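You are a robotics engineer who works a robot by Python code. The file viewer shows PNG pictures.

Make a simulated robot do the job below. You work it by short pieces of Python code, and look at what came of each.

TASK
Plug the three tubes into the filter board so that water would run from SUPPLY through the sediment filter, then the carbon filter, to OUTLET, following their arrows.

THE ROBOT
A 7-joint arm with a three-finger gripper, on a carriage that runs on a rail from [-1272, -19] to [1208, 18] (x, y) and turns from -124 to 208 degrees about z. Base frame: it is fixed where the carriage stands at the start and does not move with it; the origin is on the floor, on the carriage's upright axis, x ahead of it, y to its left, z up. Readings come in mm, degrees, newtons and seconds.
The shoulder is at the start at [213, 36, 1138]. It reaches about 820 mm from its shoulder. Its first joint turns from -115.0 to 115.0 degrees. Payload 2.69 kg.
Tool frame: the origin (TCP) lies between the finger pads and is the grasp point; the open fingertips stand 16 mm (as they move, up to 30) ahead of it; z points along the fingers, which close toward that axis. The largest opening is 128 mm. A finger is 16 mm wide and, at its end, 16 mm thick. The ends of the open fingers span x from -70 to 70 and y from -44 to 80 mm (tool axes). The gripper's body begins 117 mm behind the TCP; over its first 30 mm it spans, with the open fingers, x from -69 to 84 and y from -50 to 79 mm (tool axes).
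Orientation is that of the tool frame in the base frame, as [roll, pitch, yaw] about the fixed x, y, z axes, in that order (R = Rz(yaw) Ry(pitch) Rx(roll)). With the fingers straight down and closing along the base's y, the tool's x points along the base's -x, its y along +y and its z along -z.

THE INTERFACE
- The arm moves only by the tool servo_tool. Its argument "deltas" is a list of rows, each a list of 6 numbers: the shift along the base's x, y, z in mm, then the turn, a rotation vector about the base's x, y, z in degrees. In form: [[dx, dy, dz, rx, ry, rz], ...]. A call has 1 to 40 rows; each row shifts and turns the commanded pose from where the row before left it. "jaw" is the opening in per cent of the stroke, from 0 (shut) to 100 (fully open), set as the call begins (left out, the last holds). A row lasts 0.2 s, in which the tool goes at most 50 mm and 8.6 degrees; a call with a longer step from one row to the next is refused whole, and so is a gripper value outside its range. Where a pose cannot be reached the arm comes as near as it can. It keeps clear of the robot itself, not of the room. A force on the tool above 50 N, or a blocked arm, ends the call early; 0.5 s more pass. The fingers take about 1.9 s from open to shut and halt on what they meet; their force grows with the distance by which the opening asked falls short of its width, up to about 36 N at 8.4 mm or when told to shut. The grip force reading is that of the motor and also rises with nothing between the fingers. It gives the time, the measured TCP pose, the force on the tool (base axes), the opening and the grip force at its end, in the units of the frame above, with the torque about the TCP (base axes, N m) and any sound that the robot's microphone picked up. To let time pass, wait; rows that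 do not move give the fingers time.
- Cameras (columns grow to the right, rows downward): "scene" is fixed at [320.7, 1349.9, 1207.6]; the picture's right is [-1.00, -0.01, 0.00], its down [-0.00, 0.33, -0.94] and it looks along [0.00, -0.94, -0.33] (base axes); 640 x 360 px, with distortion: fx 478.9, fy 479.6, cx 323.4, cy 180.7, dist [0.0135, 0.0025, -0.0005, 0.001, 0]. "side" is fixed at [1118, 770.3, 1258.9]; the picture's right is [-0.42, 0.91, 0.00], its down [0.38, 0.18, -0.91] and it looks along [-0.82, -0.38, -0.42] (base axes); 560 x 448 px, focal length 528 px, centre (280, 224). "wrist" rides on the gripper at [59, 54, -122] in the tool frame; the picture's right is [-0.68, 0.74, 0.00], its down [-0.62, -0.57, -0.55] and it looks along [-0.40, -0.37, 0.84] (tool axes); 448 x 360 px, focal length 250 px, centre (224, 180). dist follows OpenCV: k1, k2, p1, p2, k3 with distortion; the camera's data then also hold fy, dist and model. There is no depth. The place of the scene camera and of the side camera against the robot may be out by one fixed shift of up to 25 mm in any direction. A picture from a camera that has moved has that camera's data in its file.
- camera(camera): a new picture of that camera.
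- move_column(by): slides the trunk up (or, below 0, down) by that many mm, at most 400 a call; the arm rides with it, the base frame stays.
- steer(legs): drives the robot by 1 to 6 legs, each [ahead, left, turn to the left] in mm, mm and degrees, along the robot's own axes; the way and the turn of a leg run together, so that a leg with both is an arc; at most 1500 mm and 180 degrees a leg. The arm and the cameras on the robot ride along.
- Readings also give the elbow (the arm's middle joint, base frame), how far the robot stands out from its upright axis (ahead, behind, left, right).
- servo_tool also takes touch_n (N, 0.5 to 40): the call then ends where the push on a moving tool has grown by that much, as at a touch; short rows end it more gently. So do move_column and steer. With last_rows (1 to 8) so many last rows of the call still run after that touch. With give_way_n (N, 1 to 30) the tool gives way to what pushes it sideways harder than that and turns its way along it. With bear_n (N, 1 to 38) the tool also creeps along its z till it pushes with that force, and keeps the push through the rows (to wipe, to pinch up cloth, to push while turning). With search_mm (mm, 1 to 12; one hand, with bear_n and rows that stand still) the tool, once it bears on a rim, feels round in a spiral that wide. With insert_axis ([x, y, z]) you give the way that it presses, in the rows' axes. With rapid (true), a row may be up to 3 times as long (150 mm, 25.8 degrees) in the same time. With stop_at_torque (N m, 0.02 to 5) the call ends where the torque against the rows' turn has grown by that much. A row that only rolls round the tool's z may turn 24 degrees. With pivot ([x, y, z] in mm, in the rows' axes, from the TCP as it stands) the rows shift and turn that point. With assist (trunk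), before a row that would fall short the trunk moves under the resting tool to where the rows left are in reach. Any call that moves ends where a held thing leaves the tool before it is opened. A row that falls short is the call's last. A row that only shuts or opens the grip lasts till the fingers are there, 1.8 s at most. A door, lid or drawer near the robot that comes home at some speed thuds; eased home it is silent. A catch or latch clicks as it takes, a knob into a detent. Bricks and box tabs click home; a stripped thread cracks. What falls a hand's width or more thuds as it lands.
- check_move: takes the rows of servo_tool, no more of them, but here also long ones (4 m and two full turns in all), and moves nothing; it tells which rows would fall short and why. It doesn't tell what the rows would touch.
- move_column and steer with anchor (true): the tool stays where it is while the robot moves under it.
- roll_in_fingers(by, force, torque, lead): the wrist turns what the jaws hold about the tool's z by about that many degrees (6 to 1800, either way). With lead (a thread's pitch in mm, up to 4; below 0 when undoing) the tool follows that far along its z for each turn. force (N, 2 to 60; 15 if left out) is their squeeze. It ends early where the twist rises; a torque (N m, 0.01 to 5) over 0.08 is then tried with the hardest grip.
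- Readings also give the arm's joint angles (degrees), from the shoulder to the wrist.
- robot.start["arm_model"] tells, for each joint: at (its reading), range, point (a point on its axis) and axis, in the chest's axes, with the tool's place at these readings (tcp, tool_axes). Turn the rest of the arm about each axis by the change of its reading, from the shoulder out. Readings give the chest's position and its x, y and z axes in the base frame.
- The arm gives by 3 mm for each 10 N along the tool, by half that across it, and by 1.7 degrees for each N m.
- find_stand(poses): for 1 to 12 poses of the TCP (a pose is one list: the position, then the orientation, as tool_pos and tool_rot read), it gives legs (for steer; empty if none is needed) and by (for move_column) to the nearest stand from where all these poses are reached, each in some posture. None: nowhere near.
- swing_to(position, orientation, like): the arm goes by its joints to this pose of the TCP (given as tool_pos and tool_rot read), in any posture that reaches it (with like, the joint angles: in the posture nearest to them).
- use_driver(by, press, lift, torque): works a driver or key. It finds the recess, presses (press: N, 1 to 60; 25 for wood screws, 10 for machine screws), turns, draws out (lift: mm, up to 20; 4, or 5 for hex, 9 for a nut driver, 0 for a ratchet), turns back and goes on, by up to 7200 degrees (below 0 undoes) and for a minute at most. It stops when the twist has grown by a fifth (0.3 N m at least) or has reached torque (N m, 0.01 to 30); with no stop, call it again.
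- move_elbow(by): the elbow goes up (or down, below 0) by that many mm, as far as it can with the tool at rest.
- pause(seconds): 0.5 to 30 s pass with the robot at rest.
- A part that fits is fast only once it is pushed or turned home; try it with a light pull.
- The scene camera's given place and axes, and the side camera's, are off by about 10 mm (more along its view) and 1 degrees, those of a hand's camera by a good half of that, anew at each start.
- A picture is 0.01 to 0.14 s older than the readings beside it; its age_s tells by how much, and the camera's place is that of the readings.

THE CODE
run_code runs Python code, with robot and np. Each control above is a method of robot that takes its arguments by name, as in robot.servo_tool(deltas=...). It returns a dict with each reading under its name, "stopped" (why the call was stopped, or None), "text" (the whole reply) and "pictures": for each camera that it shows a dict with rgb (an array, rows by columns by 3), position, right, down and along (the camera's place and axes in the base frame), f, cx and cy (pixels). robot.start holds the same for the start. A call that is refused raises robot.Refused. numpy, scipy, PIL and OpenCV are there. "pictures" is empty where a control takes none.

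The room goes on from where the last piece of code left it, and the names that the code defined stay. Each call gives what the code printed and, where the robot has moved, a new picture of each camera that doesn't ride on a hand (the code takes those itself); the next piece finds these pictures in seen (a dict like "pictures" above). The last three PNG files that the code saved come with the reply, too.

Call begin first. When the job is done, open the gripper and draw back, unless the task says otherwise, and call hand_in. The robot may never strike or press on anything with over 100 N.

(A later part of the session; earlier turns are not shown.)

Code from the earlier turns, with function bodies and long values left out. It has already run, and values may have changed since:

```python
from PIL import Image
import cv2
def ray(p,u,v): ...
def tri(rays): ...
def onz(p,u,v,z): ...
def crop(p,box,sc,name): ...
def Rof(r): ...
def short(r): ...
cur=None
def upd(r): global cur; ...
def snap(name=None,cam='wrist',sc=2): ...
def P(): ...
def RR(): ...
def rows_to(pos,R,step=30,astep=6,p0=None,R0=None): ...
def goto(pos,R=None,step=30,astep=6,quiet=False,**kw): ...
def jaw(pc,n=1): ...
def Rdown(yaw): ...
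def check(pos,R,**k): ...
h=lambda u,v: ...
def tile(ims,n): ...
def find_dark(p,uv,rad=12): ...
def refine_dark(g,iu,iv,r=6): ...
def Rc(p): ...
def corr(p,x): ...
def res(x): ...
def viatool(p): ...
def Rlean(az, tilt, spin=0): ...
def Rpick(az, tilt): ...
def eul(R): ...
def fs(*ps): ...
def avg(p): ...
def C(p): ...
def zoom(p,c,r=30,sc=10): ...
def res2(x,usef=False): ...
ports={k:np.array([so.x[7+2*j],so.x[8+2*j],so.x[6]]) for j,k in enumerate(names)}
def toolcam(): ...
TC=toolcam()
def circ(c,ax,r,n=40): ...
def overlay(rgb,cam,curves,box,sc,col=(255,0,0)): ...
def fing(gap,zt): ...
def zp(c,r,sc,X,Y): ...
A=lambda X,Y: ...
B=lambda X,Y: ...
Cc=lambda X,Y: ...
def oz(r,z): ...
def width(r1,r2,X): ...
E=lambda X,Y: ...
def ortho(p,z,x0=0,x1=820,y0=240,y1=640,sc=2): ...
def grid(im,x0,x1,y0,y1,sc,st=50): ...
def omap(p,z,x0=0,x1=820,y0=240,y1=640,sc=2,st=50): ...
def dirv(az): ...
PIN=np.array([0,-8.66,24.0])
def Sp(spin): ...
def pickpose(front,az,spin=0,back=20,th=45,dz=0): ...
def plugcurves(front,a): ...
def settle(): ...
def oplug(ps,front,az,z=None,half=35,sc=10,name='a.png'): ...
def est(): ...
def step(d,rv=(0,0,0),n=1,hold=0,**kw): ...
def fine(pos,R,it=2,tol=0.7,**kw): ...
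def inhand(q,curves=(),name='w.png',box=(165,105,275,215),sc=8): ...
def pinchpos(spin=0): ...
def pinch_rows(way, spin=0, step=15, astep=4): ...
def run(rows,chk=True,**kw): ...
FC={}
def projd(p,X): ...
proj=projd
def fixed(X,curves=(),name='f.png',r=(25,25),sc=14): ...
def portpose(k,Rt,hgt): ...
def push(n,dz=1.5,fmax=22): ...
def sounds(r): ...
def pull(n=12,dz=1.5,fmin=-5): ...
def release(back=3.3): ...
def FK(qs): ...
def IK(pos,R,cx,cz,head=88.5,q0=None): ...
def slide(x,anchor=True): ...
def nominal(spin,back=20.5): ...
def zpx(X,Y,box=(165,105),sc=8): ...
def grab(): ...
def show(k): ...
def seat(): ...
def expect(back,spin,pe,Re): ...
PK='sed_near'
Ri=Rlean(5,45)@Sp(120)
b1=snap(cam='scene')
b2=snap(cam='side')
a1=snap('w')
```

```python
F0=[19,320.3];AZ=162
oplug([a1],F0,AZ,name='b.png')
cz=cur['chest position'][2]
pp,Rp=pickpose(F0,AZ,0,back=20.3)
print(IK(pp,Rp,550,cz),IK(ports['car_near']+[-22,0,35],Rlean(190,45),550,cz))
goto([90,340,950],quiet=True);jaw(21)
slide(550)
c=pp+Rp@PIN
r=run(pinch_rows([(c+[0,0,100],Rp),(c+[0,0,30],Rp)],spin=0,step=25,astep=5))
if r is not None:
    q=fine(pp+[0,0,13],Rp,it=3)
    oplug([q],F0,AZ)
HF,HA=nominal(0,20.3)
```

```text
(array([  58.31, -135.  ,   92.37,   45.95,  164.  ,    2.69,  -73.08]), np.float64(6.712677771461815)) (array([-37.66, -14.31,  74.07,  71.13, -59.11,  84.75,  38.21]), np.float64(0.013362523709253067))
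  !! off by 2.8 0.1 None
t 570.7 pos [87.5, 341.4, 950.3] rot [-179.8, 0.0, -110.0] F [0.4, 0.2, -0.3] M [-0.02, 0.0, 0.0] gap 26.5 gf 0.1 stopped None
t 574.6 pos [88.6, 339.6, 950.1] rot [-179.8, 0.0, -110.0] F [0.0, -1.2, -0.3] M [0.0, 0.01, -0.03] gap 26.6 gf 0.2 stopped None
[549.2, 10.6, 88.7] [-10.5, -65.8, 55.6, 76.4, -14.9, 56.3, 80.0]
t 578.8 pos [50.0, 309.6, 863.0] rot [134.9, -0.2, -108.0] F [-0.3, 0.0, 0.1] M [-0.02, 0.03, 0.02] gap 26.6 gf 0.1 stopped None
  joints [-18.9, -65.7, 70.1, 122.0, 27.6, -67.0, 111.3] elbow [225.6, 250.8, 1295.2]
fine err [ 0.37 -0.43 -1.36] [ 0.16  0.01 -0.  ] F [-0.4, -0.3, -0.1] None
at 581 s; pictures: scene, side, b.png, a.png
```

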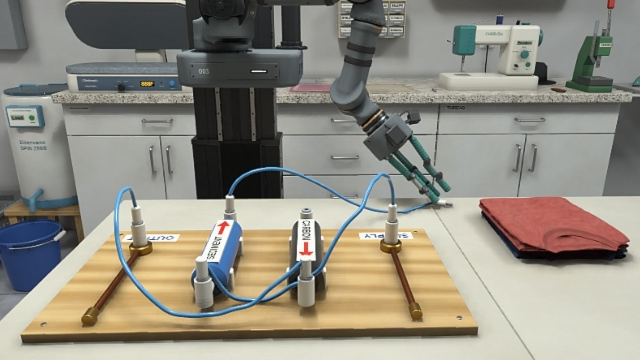

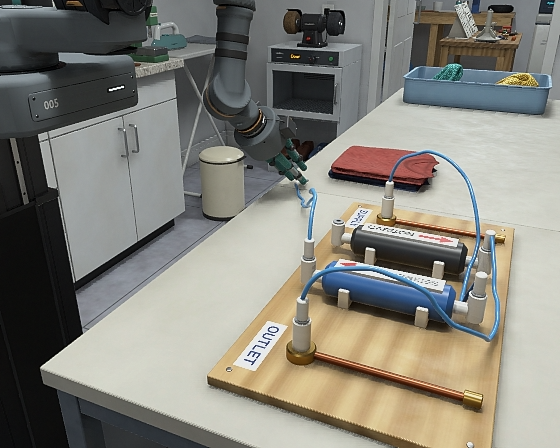

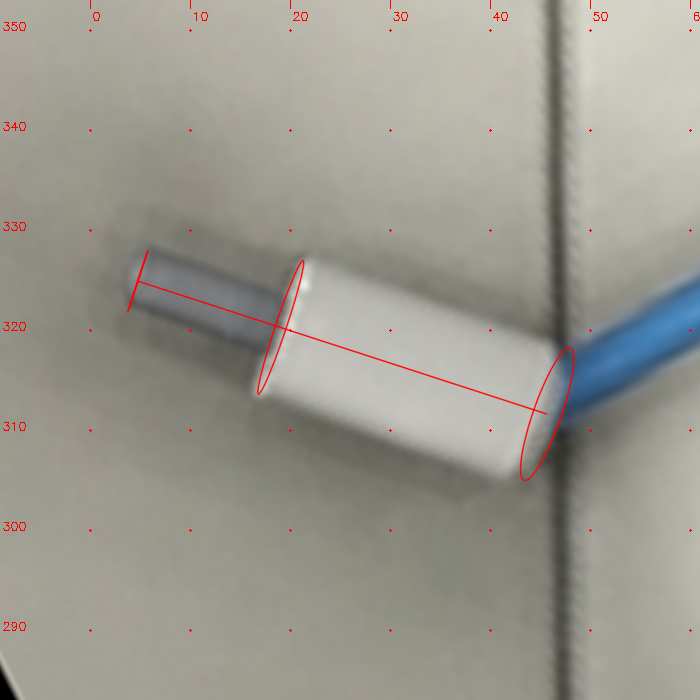

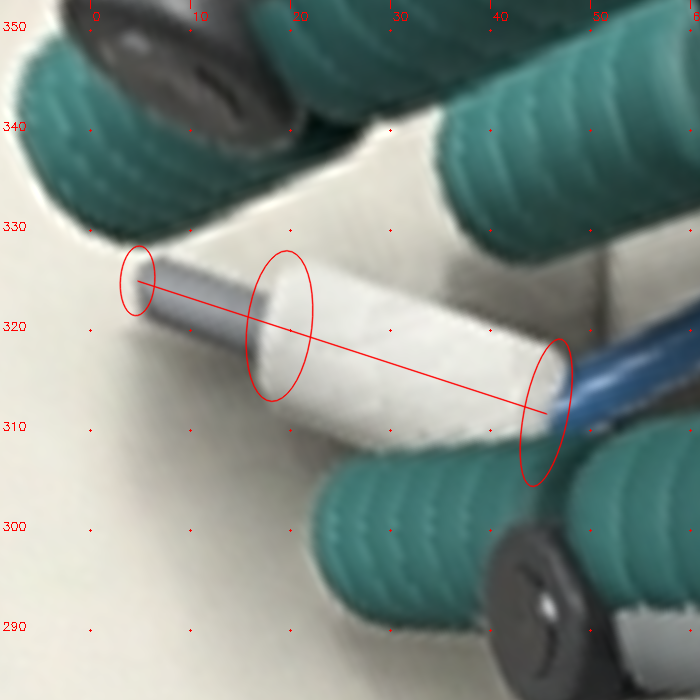

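```python
step([0.3,-0.3,-2],n=1,hold=1)
r=step([0,0,-15],n=15,touch_n=3);short(r)
step([0,0,2],hold=2)
pe,Re,q=est();print(pe,pe-pp)
inhand(q,expect(20.3,0,pe,Re))
```

```text
t 584.7 pos [48.5, 310.3, 835.1] rot [135.0, 0.1, -108.1] F [0.1, 0.0, 0.7] M [0.01, 0.01, -0.01] gap 26.4 gf 0.2 stopped stopped in row 12: the force on the tool changed by as much as was asked; the commanded pose now lies on the row's line, as far along as the tool got
[ 49.25 311.18 835.45] [0.62 0.51 3.05]
at 585 s; pictures: scene, side, w.png
```

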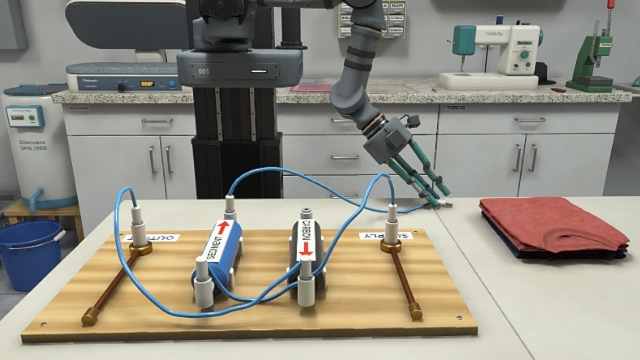

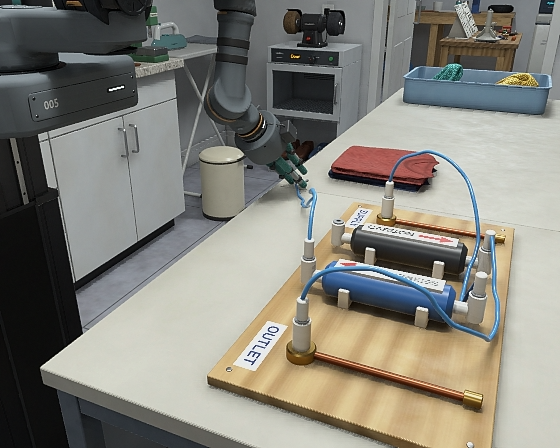

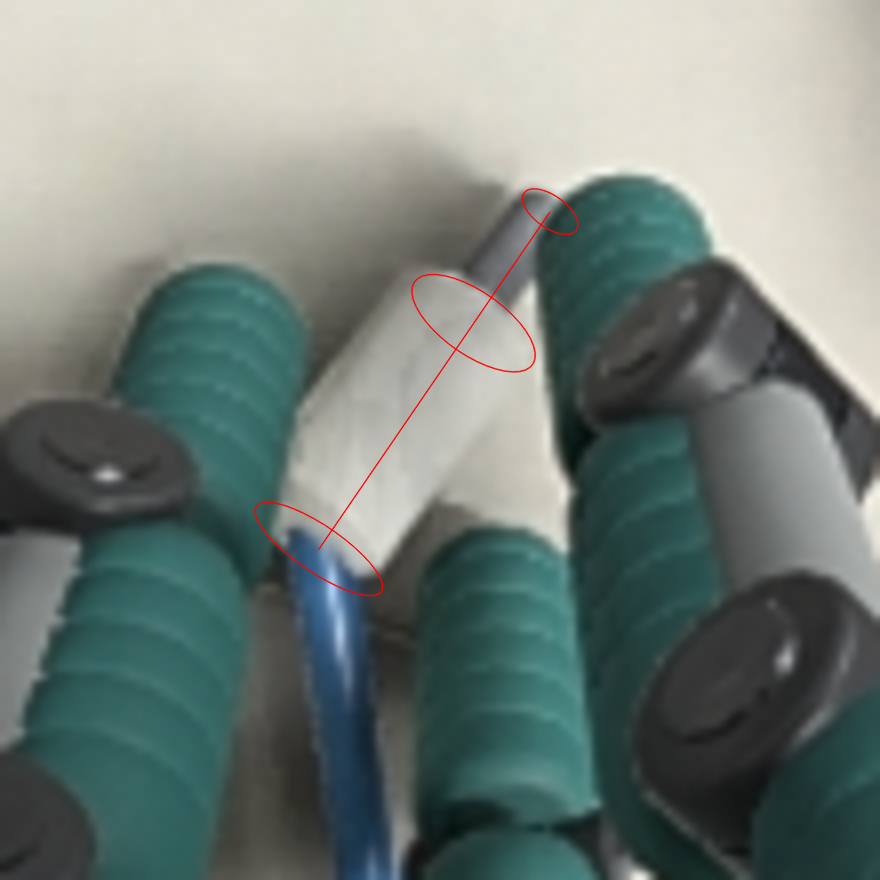

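```python
step(list(0.7*dirv(AZ+90)),hold=2)
grab();step([0,0,0],n=3)
r=step([0,0,15],n=5,hold=2);short(r);qa=snap()
r=run(pinch_rows([([55,320,900],RR()),([100,350,940],Rlean(165,0))],spin=0));q=snap()
Image.fromarray(np.hstack([overlay(x['rgb'],TC,plugcurves(HF,HA),(165,105,275,215),8) for x in (qa,q)])).save('w.png')
```

```text
t 586.8 pos [49.8, 309.8, 835.2] rot [134.9, 0.2, -108.0] F [-1.2, 0.6, -0.5] M [0.01, -0.02, 0.01] gap 23.0 gf 0.1 stopped None
t 589.2 pos [48.2, 309.1, 833.2] rot [134.9, 0.2, -108.0] F [0.5, -0.9, 1.0] M [-0.01, -0.02, 0.0] gap 23.0 gf 0.1 stopped stopped in row 10: the force on the tool changed by as much as was asked; the commanded pose now lies on the row's line, as far along as the tool got
t 590.1 pos [48.2, 309.2, 833.1] rot [134.9, 0.1, -108.0] F [0.4, -1.6, 2.2] M [-0.11, 0.06, 0.05] gap 23.0 gf 0.3 stopped None
t 591.3 pos [47.4, 310.8, 831.4] rot [134.9, 0.1, -108.0] F [-0.1, -0.2, 0.0] M [0.0, 0.0, -0.01] gap 18.4 gf 9.8 stopped None
t 596.7 pos [47.4, 310.8, 831.4] rot [134.9, 0.1, -108.0] F [0.7, 0.1, -0.2] M [-0.03, -0.01, -0.01] gap 17.9 gf 35.6 stopped None
t 598.9 pos [48.3, 309.6, 846.7] rot [134.9, 0.1, -108.0] F [0.1, 0.0, -1.2] M [0.0, 0.02, -0.02] gap 17.9 gf 35.8 stopped None
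t 603.3 pos [91.0, 353.2, 964.7] rot [-179.8, 0.1, -105.0] F [0.7, 0.2, -0.2] M [0.03, 0.02, 0.02] gap 17.9 gf 35.9 stopped None
  joints [-31.3, -38.7, 47.1, 93.0, -12.2, 46.6, 71.5] elbow [256.5, 288.5, 1400.2]
at 603 s; pictures: scene, side, w.png
```

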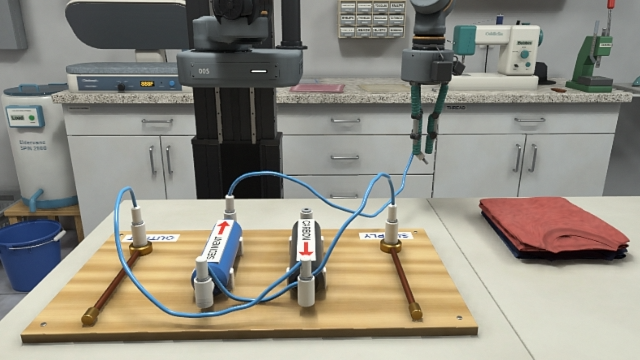

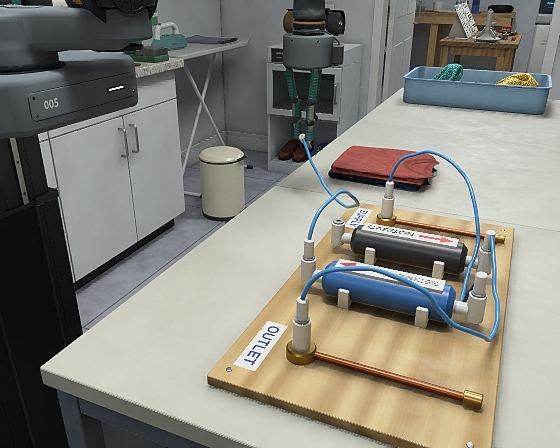

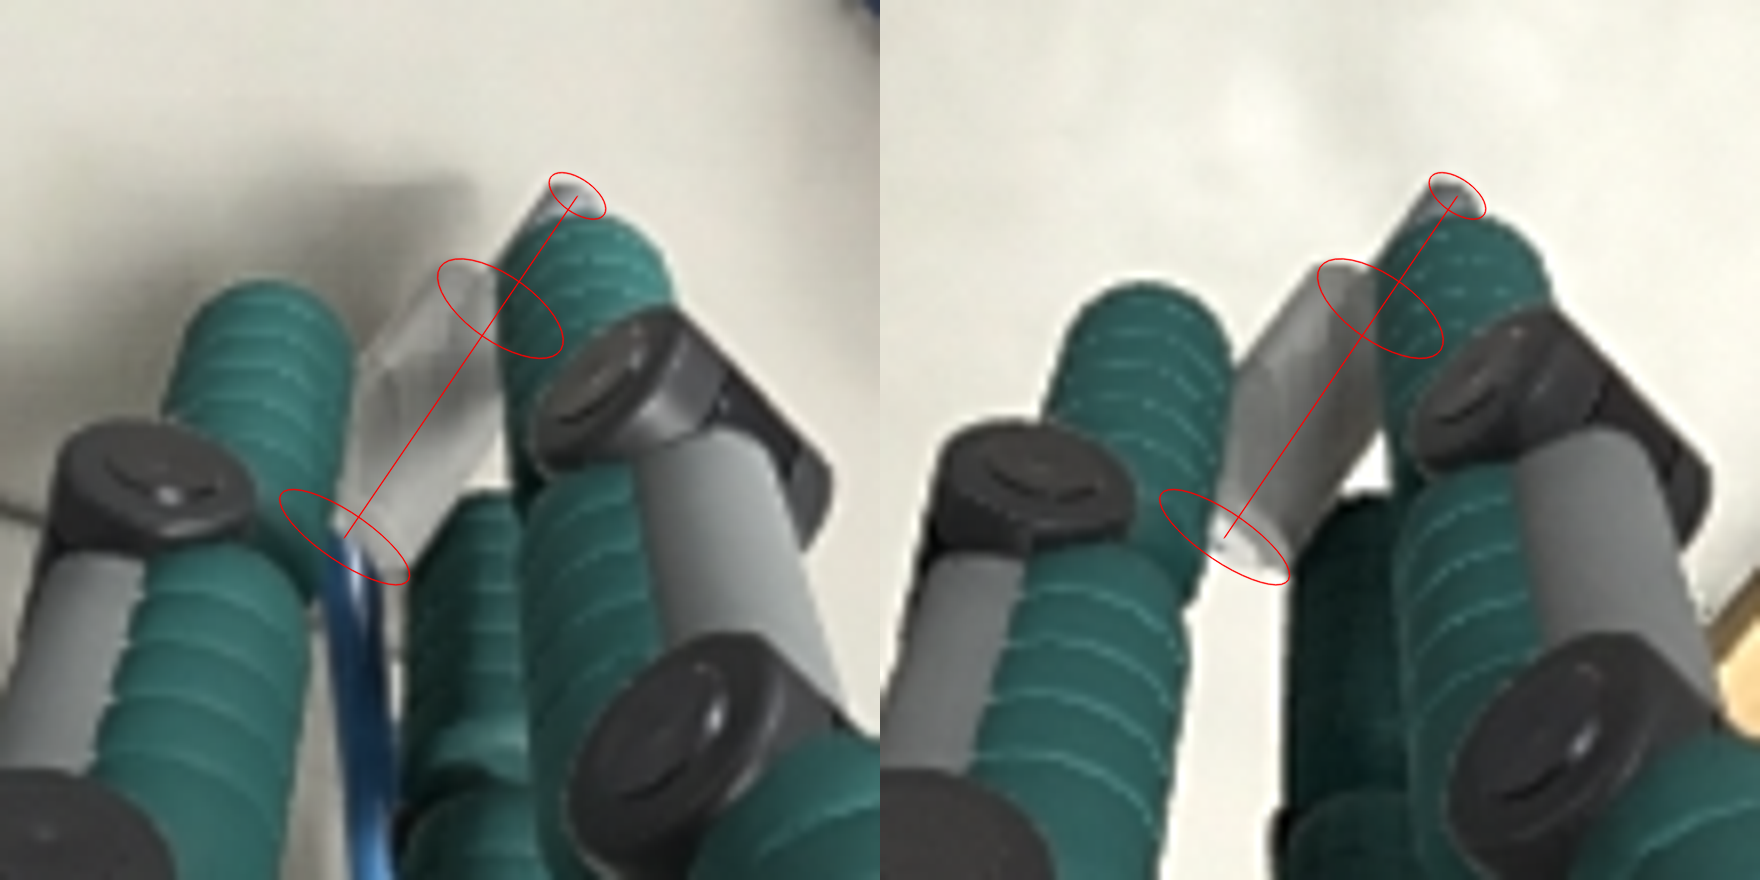

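```python
PK='car_near'
r=run(pinch_rows([([170,390,1030],Rlean(195,25)),([240,420,1080],Rlean(220,45))],spin=0,step=12))
b1=snap(cam='scene');b2=snap(cam='side')
Image.fromarray(np.hstack([b1['rgb'],b2['rgb'][:360]])).save('a.png')
r=run(pinch_rows([([310,420,1030],Rlean(225,45))],spin=0,step=10))
```

```text
t 609.5 pos [223.4, 404.9, 1091.2] rot [-135.5, -0.2, -50.0] F [-0.4, -0.6, 0.0] M [0.03, 0.02, 0.0] gap 17.9 gf 35.7 stopped None
  joints [-41.3, -36.7, 37.9, 98.7, -62.5, 91.6, 28.0] elbow [252.7, 235.9, 1434.8]
t 612.2 pos [294.2, 404.0, 1039.2] rot [-134.7, 0.1, -45.4] F [0.0, 0.6, -0.1] M [-0.05, 0.02, -0.02] gap 17.9 gf 35.9 stopped None
  joints [-31.7, -48.9, 37.5, 119.4, -61.9, 71.5, 48.6] elbow [274.4, 239.4, 1439.3]
at 612 s; pictures: scene, side, a.png
```

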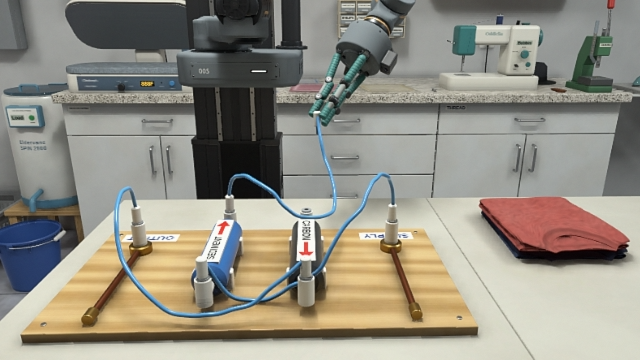

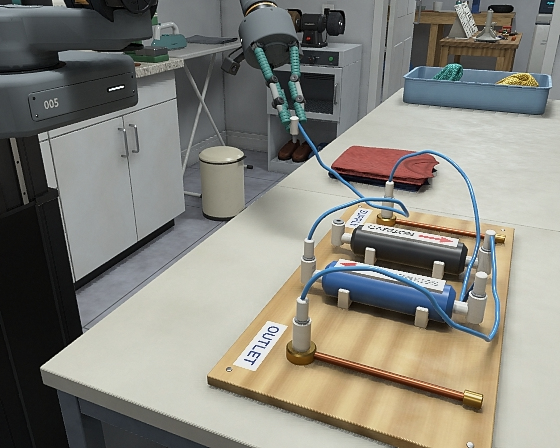

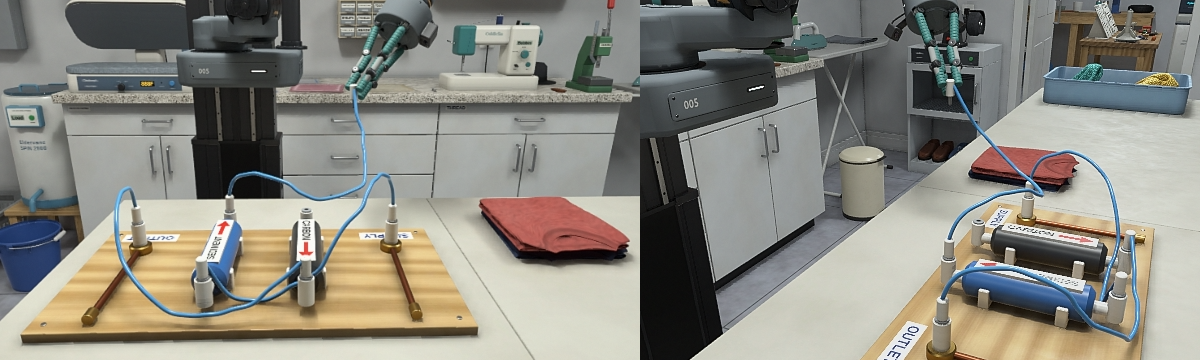

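```python
Ri=Rlean(238,45)
r=run(pinch_rows([([322,465,970],Ri),(ports[PK]+[0,0,62],Ri)],spin=0,step=8),touch_n=6)
show(PK)
```

```text
t 620.1 pos [316.0, 496.1, 944.8] rot [-135.0, 0.1, -31.8] F [0.3, 0.4, 0.1] M [-0.03, 0.02, -0.02] gap 17.9 gf 36.1 stopped None
  joints [-16.0, -55.5, 54.1, 118.6, -85.8, 54.6, 65.8] elbow [272.6, 305.0, 1368.5]
front rel. port [-1.84  0.67 41.47] tip [-1.87  0.68 26.47] F [0.3, 0.4, 0.1]
at 620 s; pictures: scene, side, w.png, f.png
```

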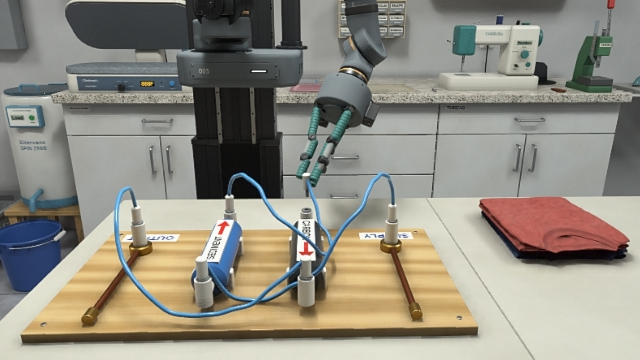

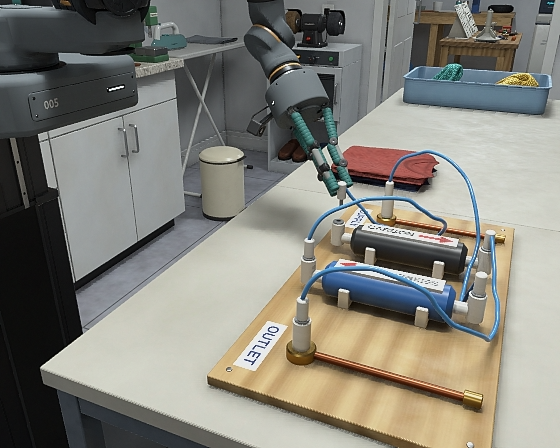

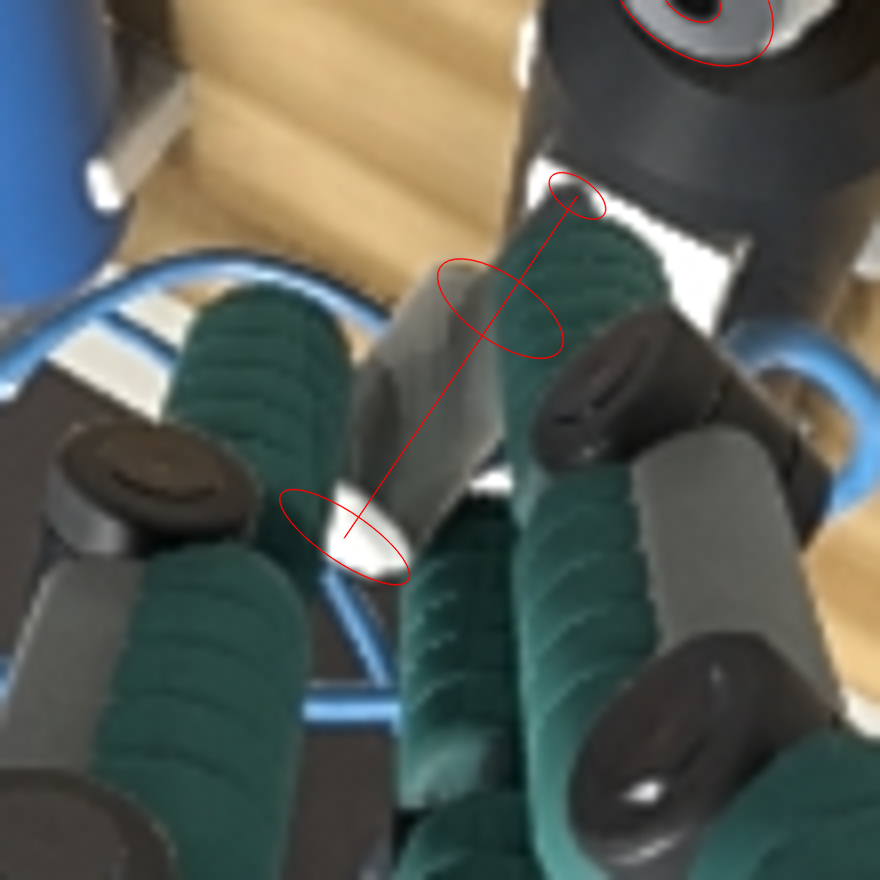

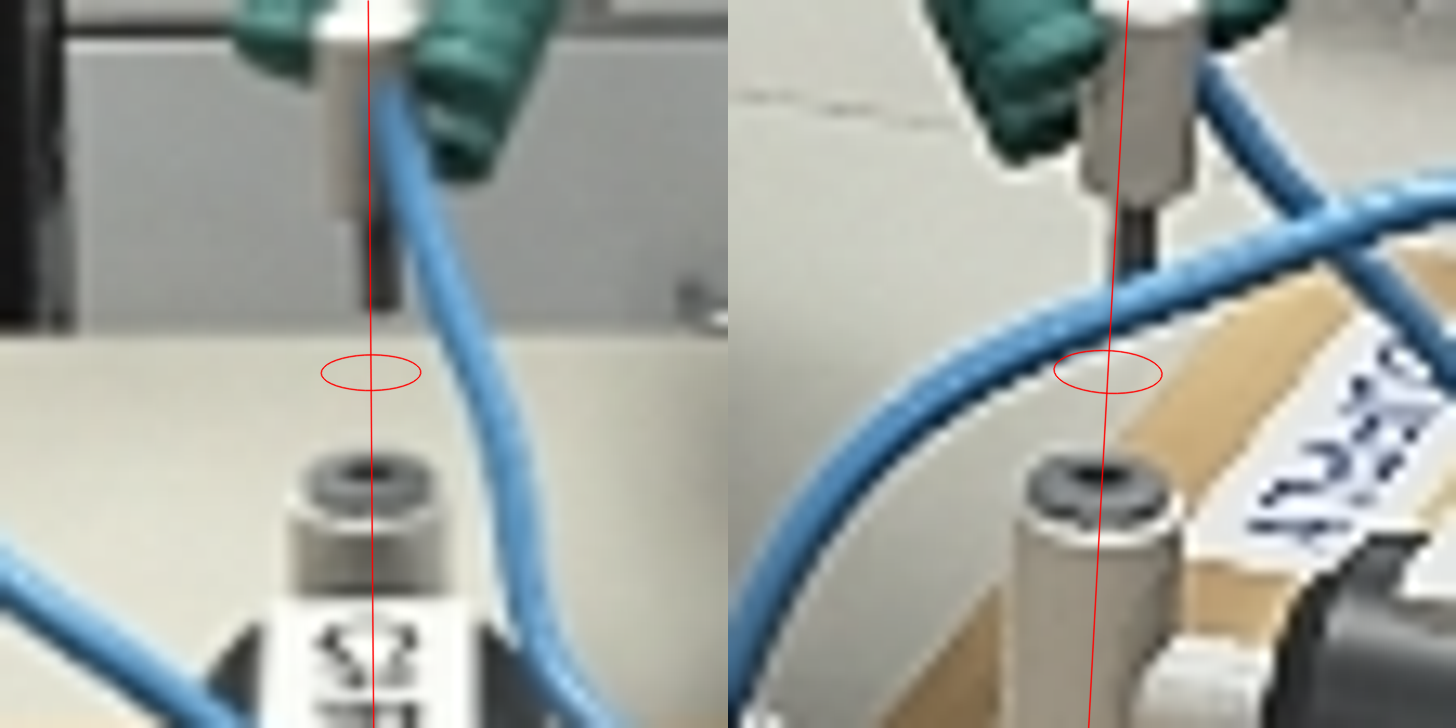

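```python
step([1.5,-2.0,-20.5],n=6,hold=3)
show(PK)
```

```text
front rel. port [-0.81 -1.74 21.98] tip [-0.83 -1.74  6.98] F [-0.1, -0.2, 0.2]
at 625 s; pictures: scene, side, w.png, f.png
```

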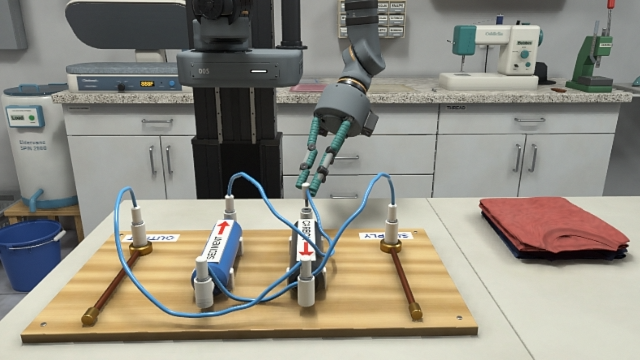

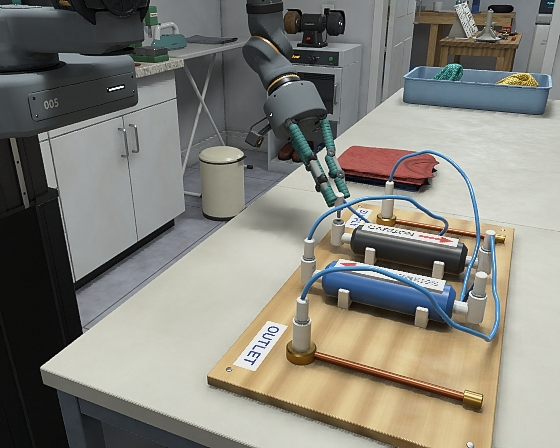

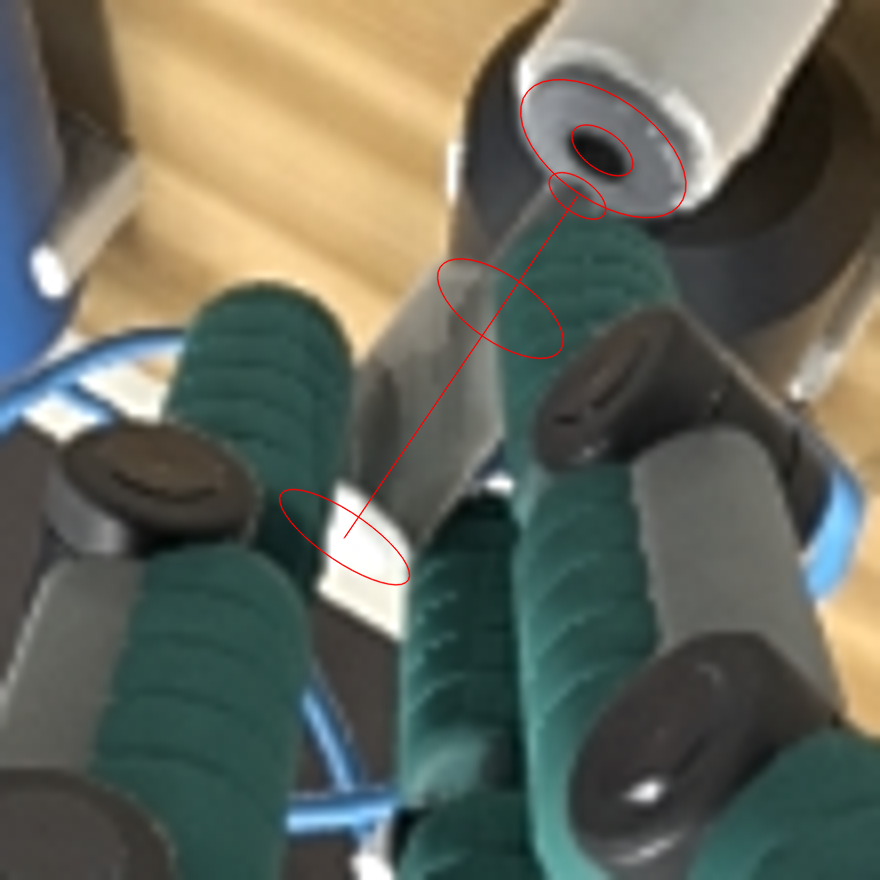

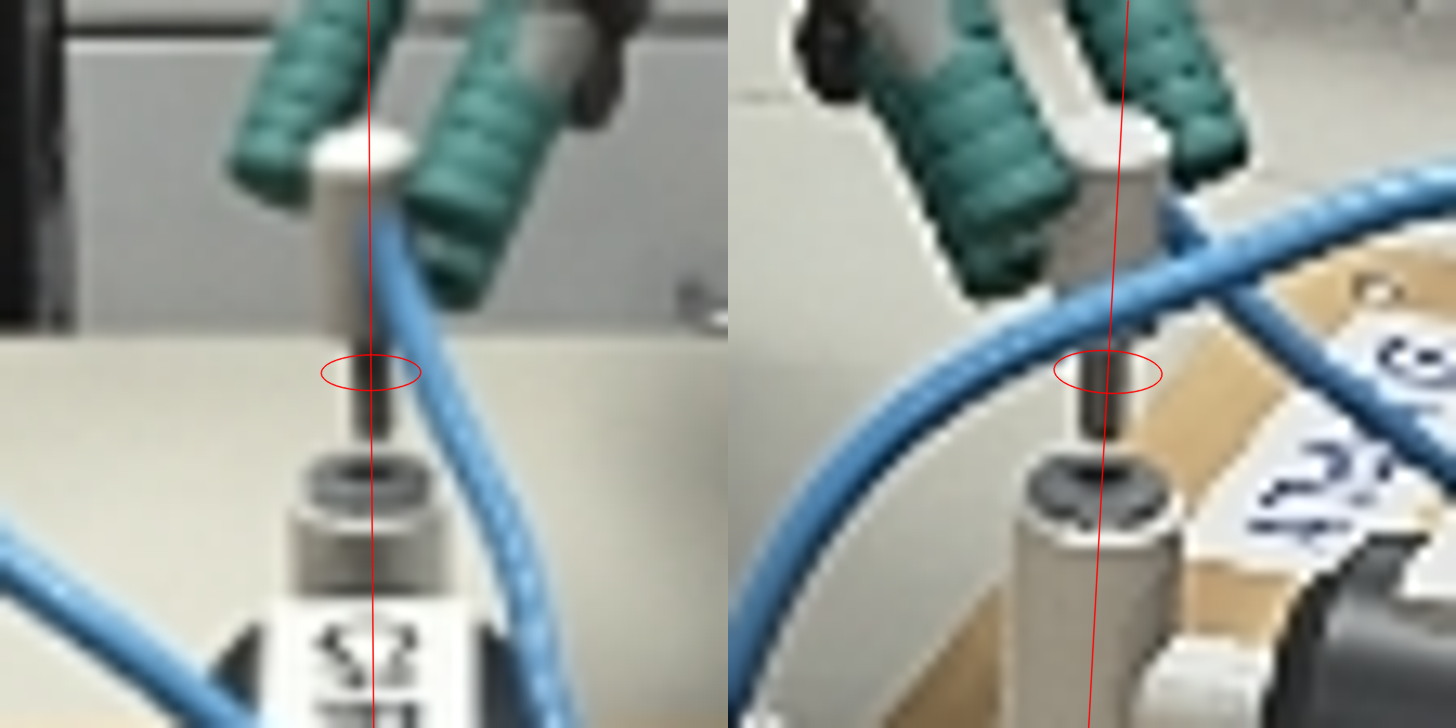

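```python
step([0,0.3,-3],n=2,hold=1)
print(seat());show(PK)
```

```text
t 629.9 pos [319.4, 493.5, 914.4] rot [-135.2, 0.1, -31.7] F [0.2, -0.6, 0.6] M [0.0, -0.02, 0.01] gap 17.9 gf 36.0 stopped stopped in row 9: the force on the tool changed by as much as was asked; the commanded pose now lies on the row's line, as far along as the tool got
0 front [ 1.   -1.66 10.44] F [-0.44, 0.38, 2.94] M [0.06, 0.0, -0.01] gap 17.9 [] None
1 front [-0.42 -0.37  8.02] F [0.17, 0.64, 3.73] M [0.09, -0.04, 0.04] gap 17.9 [] None
2 front [-0.46 -1.93  7.54] F [-0.06, 0.38, 3.54] M [0.11, -0.02, 0.01] gap 17.9 [] None
3 front [ 0.32 -0.94  6.86] F [0.06, 0.8, 4.4] M [0.1, -0.04, 0.01] gap 17.9 [] None
4 front [ 0.34 -1.67  6.49] F [0.26, 0.95, 6.5] M [0.18, -0.07, 0.03] gap 17.9 [] None
0 front [ 0.48 -1.63  5.75] F [-0.09, 0.97, 8.07] M [0.19, -0.08, 0.03] gap 17.9 [] None
1 front [ 0.49 -1.69  5.4 ] F [0.03, 1.52, 9.81] M [0.25, -0.12, 0.02] gap 17.9 [] None
2 front [ 0.83 -1.4   4.2 ] F [-0.47, 1.43, 11.77] M [0.32, -0.12, 0.02] gap 17.9 [] None
3 front [ 0.8  -1.58  1.85] F [-0.4, -0.11, 9.74] M [0.2, -0.12, 0.04] gap 17.9 [] None
4 front [-0.24 -0.78  0.84] F [-0.56, 0.26, 10.72] M [0.2, -0.13, -0.03] gap 17.9 ['heard: snap'] None
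0 front [ 0.13 -1.78 -1.28] F [-0.13, -0.35, 13.36] M [0.22, -0.16, -0.01] gap 17.9 [] None
1 front [-0.08 -1.64 -0.18] F [-0.36, -0.39, 15.48] M [0.28, -0.23, 0.02] gap 17.9 [] None
up 0 front [-0.1  -1.64 -0.17] F [-0.42, -0.23, 15.43] gap 17.9 [] None
up 1 front [-0.67 -1.47 -0.31] F [-0.85, -0.26, 10.47] gap 17.9 [] None
up 2 front [-1.02 -0.82 -0.6 ] F [-0.2, -0.72, 5.55] gap 17.9 [] None
up 3 front [-1.05 -0.84 -0.59] F [-0.24, 1.01, 2.85] gap 17.9 [] None
up 4 front [-0.98 -1.66 -0.77] F [-0.1, 0.48, 0.01] gap 17.9 [] None
up 5 front [ 0.45 -0.42  0.01] F [0.07, -1.33, -7.07] gap 17.9 [] None
True
front rel. port [ 0.45 -0.42  0.01] tip [  0.43  -0.53 -14.99] F [0.5, -2.8, -7.5]
at 647 s; pictures: scene, side, w.png, f.png
```

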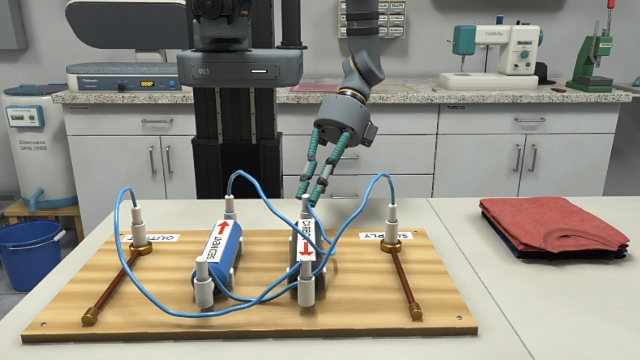

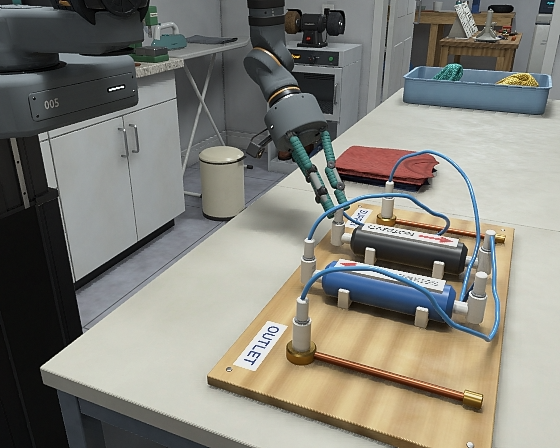

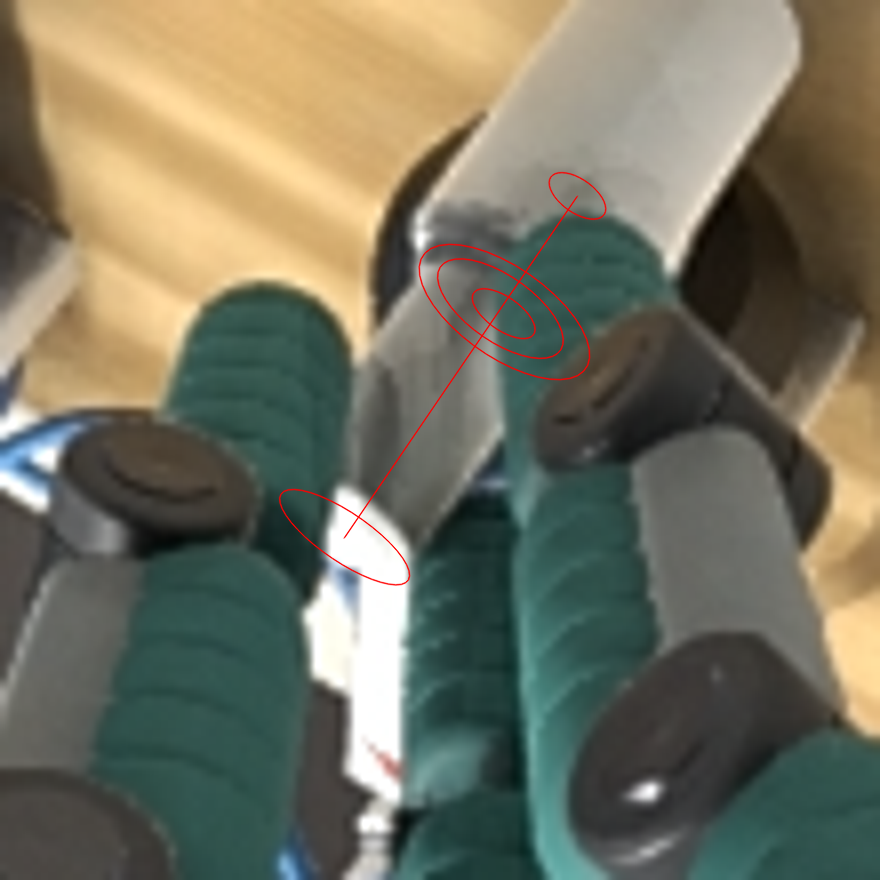

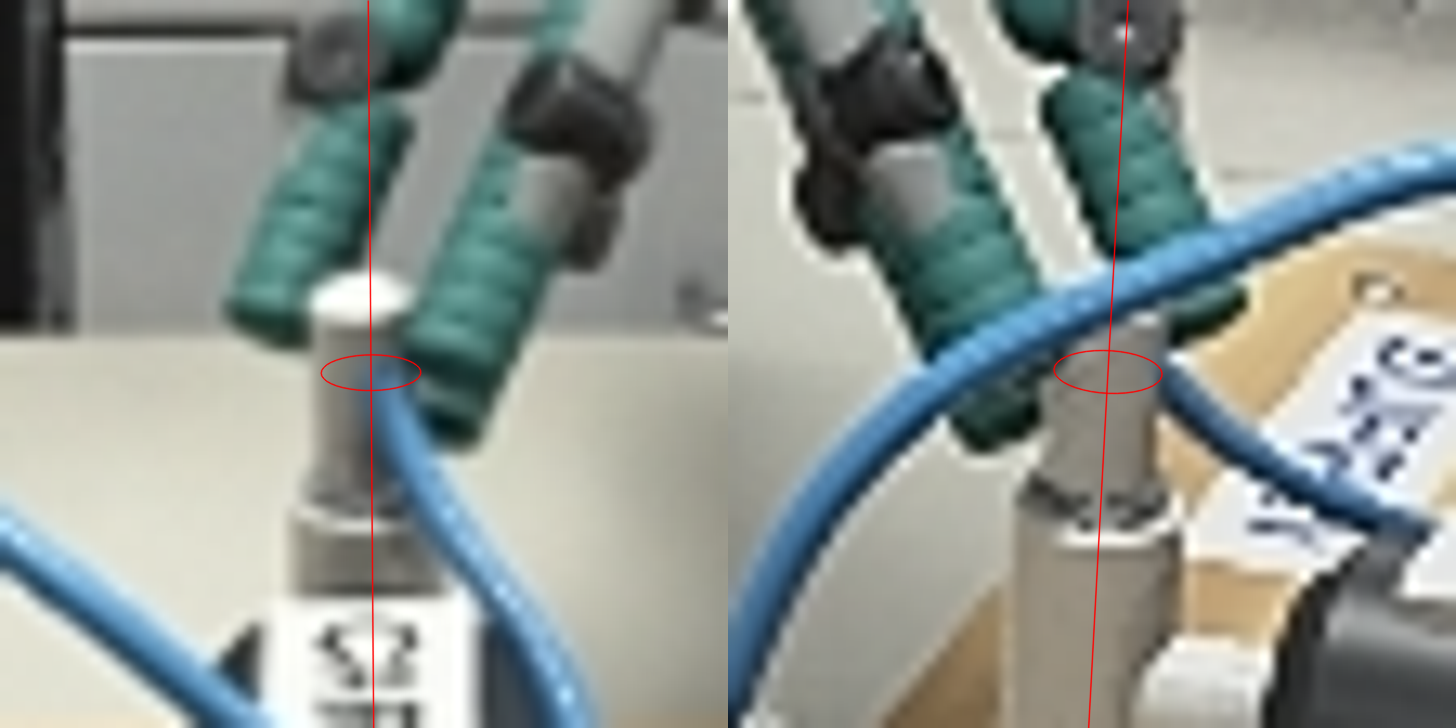

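```python
release(2.7)
step([0,0,110],n=5)
r=run(pinch_rows([([340,470,1100],Rdown(-50))],step=25,astep=5))
jaw(100)
goto([400,560,1130],Rdown(-47),quiet=True)
r=upd(robot.pause(seconds=5));print(sounds(r));q=snap('w',sc=3)
out=[]
for cam in ('scene','side'):
    d=snap(cam=cam)
    for k in ['supply','sed_far','sed_near','car_near','car_far','outlet']:
        u,v=proj(FC[cam],ports[k]+[0,0,10]).astype(int)
        im=overlay(d['rgb'],FC[cam],[circ(ports[k]+[0,0,28],[0,0,1],7)],(u-14,v-22,u+14,v+18),10)
        cv2.putText(im,k,(5,390),0,0.7,(255,0,0),2);out.append(im)
    if cam=='scene': crop(d,(60,140,460,345),4,'b.png')
Image.fromarray(tile(out,6)).save('a.png')
```

```text
t 649.5 pos [318.2, 494.2, 903.8] rot [-134.8, 0.0, -31.9] F [-0.2, -0.2, 2.8] M [0.02, -0.05, 0.02] gap 17.9 gf 35.9 stopped None
t 650.4 pos [317.9, 494.3, 903.7] rot [-134.8, 0.0, -31.9] F [-0.5, 0.3, -0.2] M [0.01, 0.01, -0.01] gap 30.3 gf 0.1 stopped None
t 652.9 pos [300.9, 462.4, 937.6] rot [-134.8, 0.0, -31.9] F [-0.7, -0.2, -0.1] M [0.02, 0.0, -0.01] gap 30.3 gf 0.1 stopped None
t 656.8 pos [334.8, 465.3, 1123.8] rot [-179.9, 0.0, -49.8] F [-0.8, 0.6, 0.2] M [-0.03, 0.0, 0.0] gap 30.3 gf 0.1 stopped None
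  joints [-5.6, -36.4, 13.5, 109.5, -18.3, 66.7, -17.6] elbow [475.6, 302.4, 1500.6]
t 658.5 pos [334.0, 464.4, 1126.3] rot [-179.9, 0.0, -49.9] F [-0.1, 0.5, -0.6] M [0.03, 0.01, -0.01] gap 127.3 gf 0.2 stopped None
  !! off by 2.9 0.2 None
[]
at 665 s; pictures: scene, side, w.png, b.png, a.png
```

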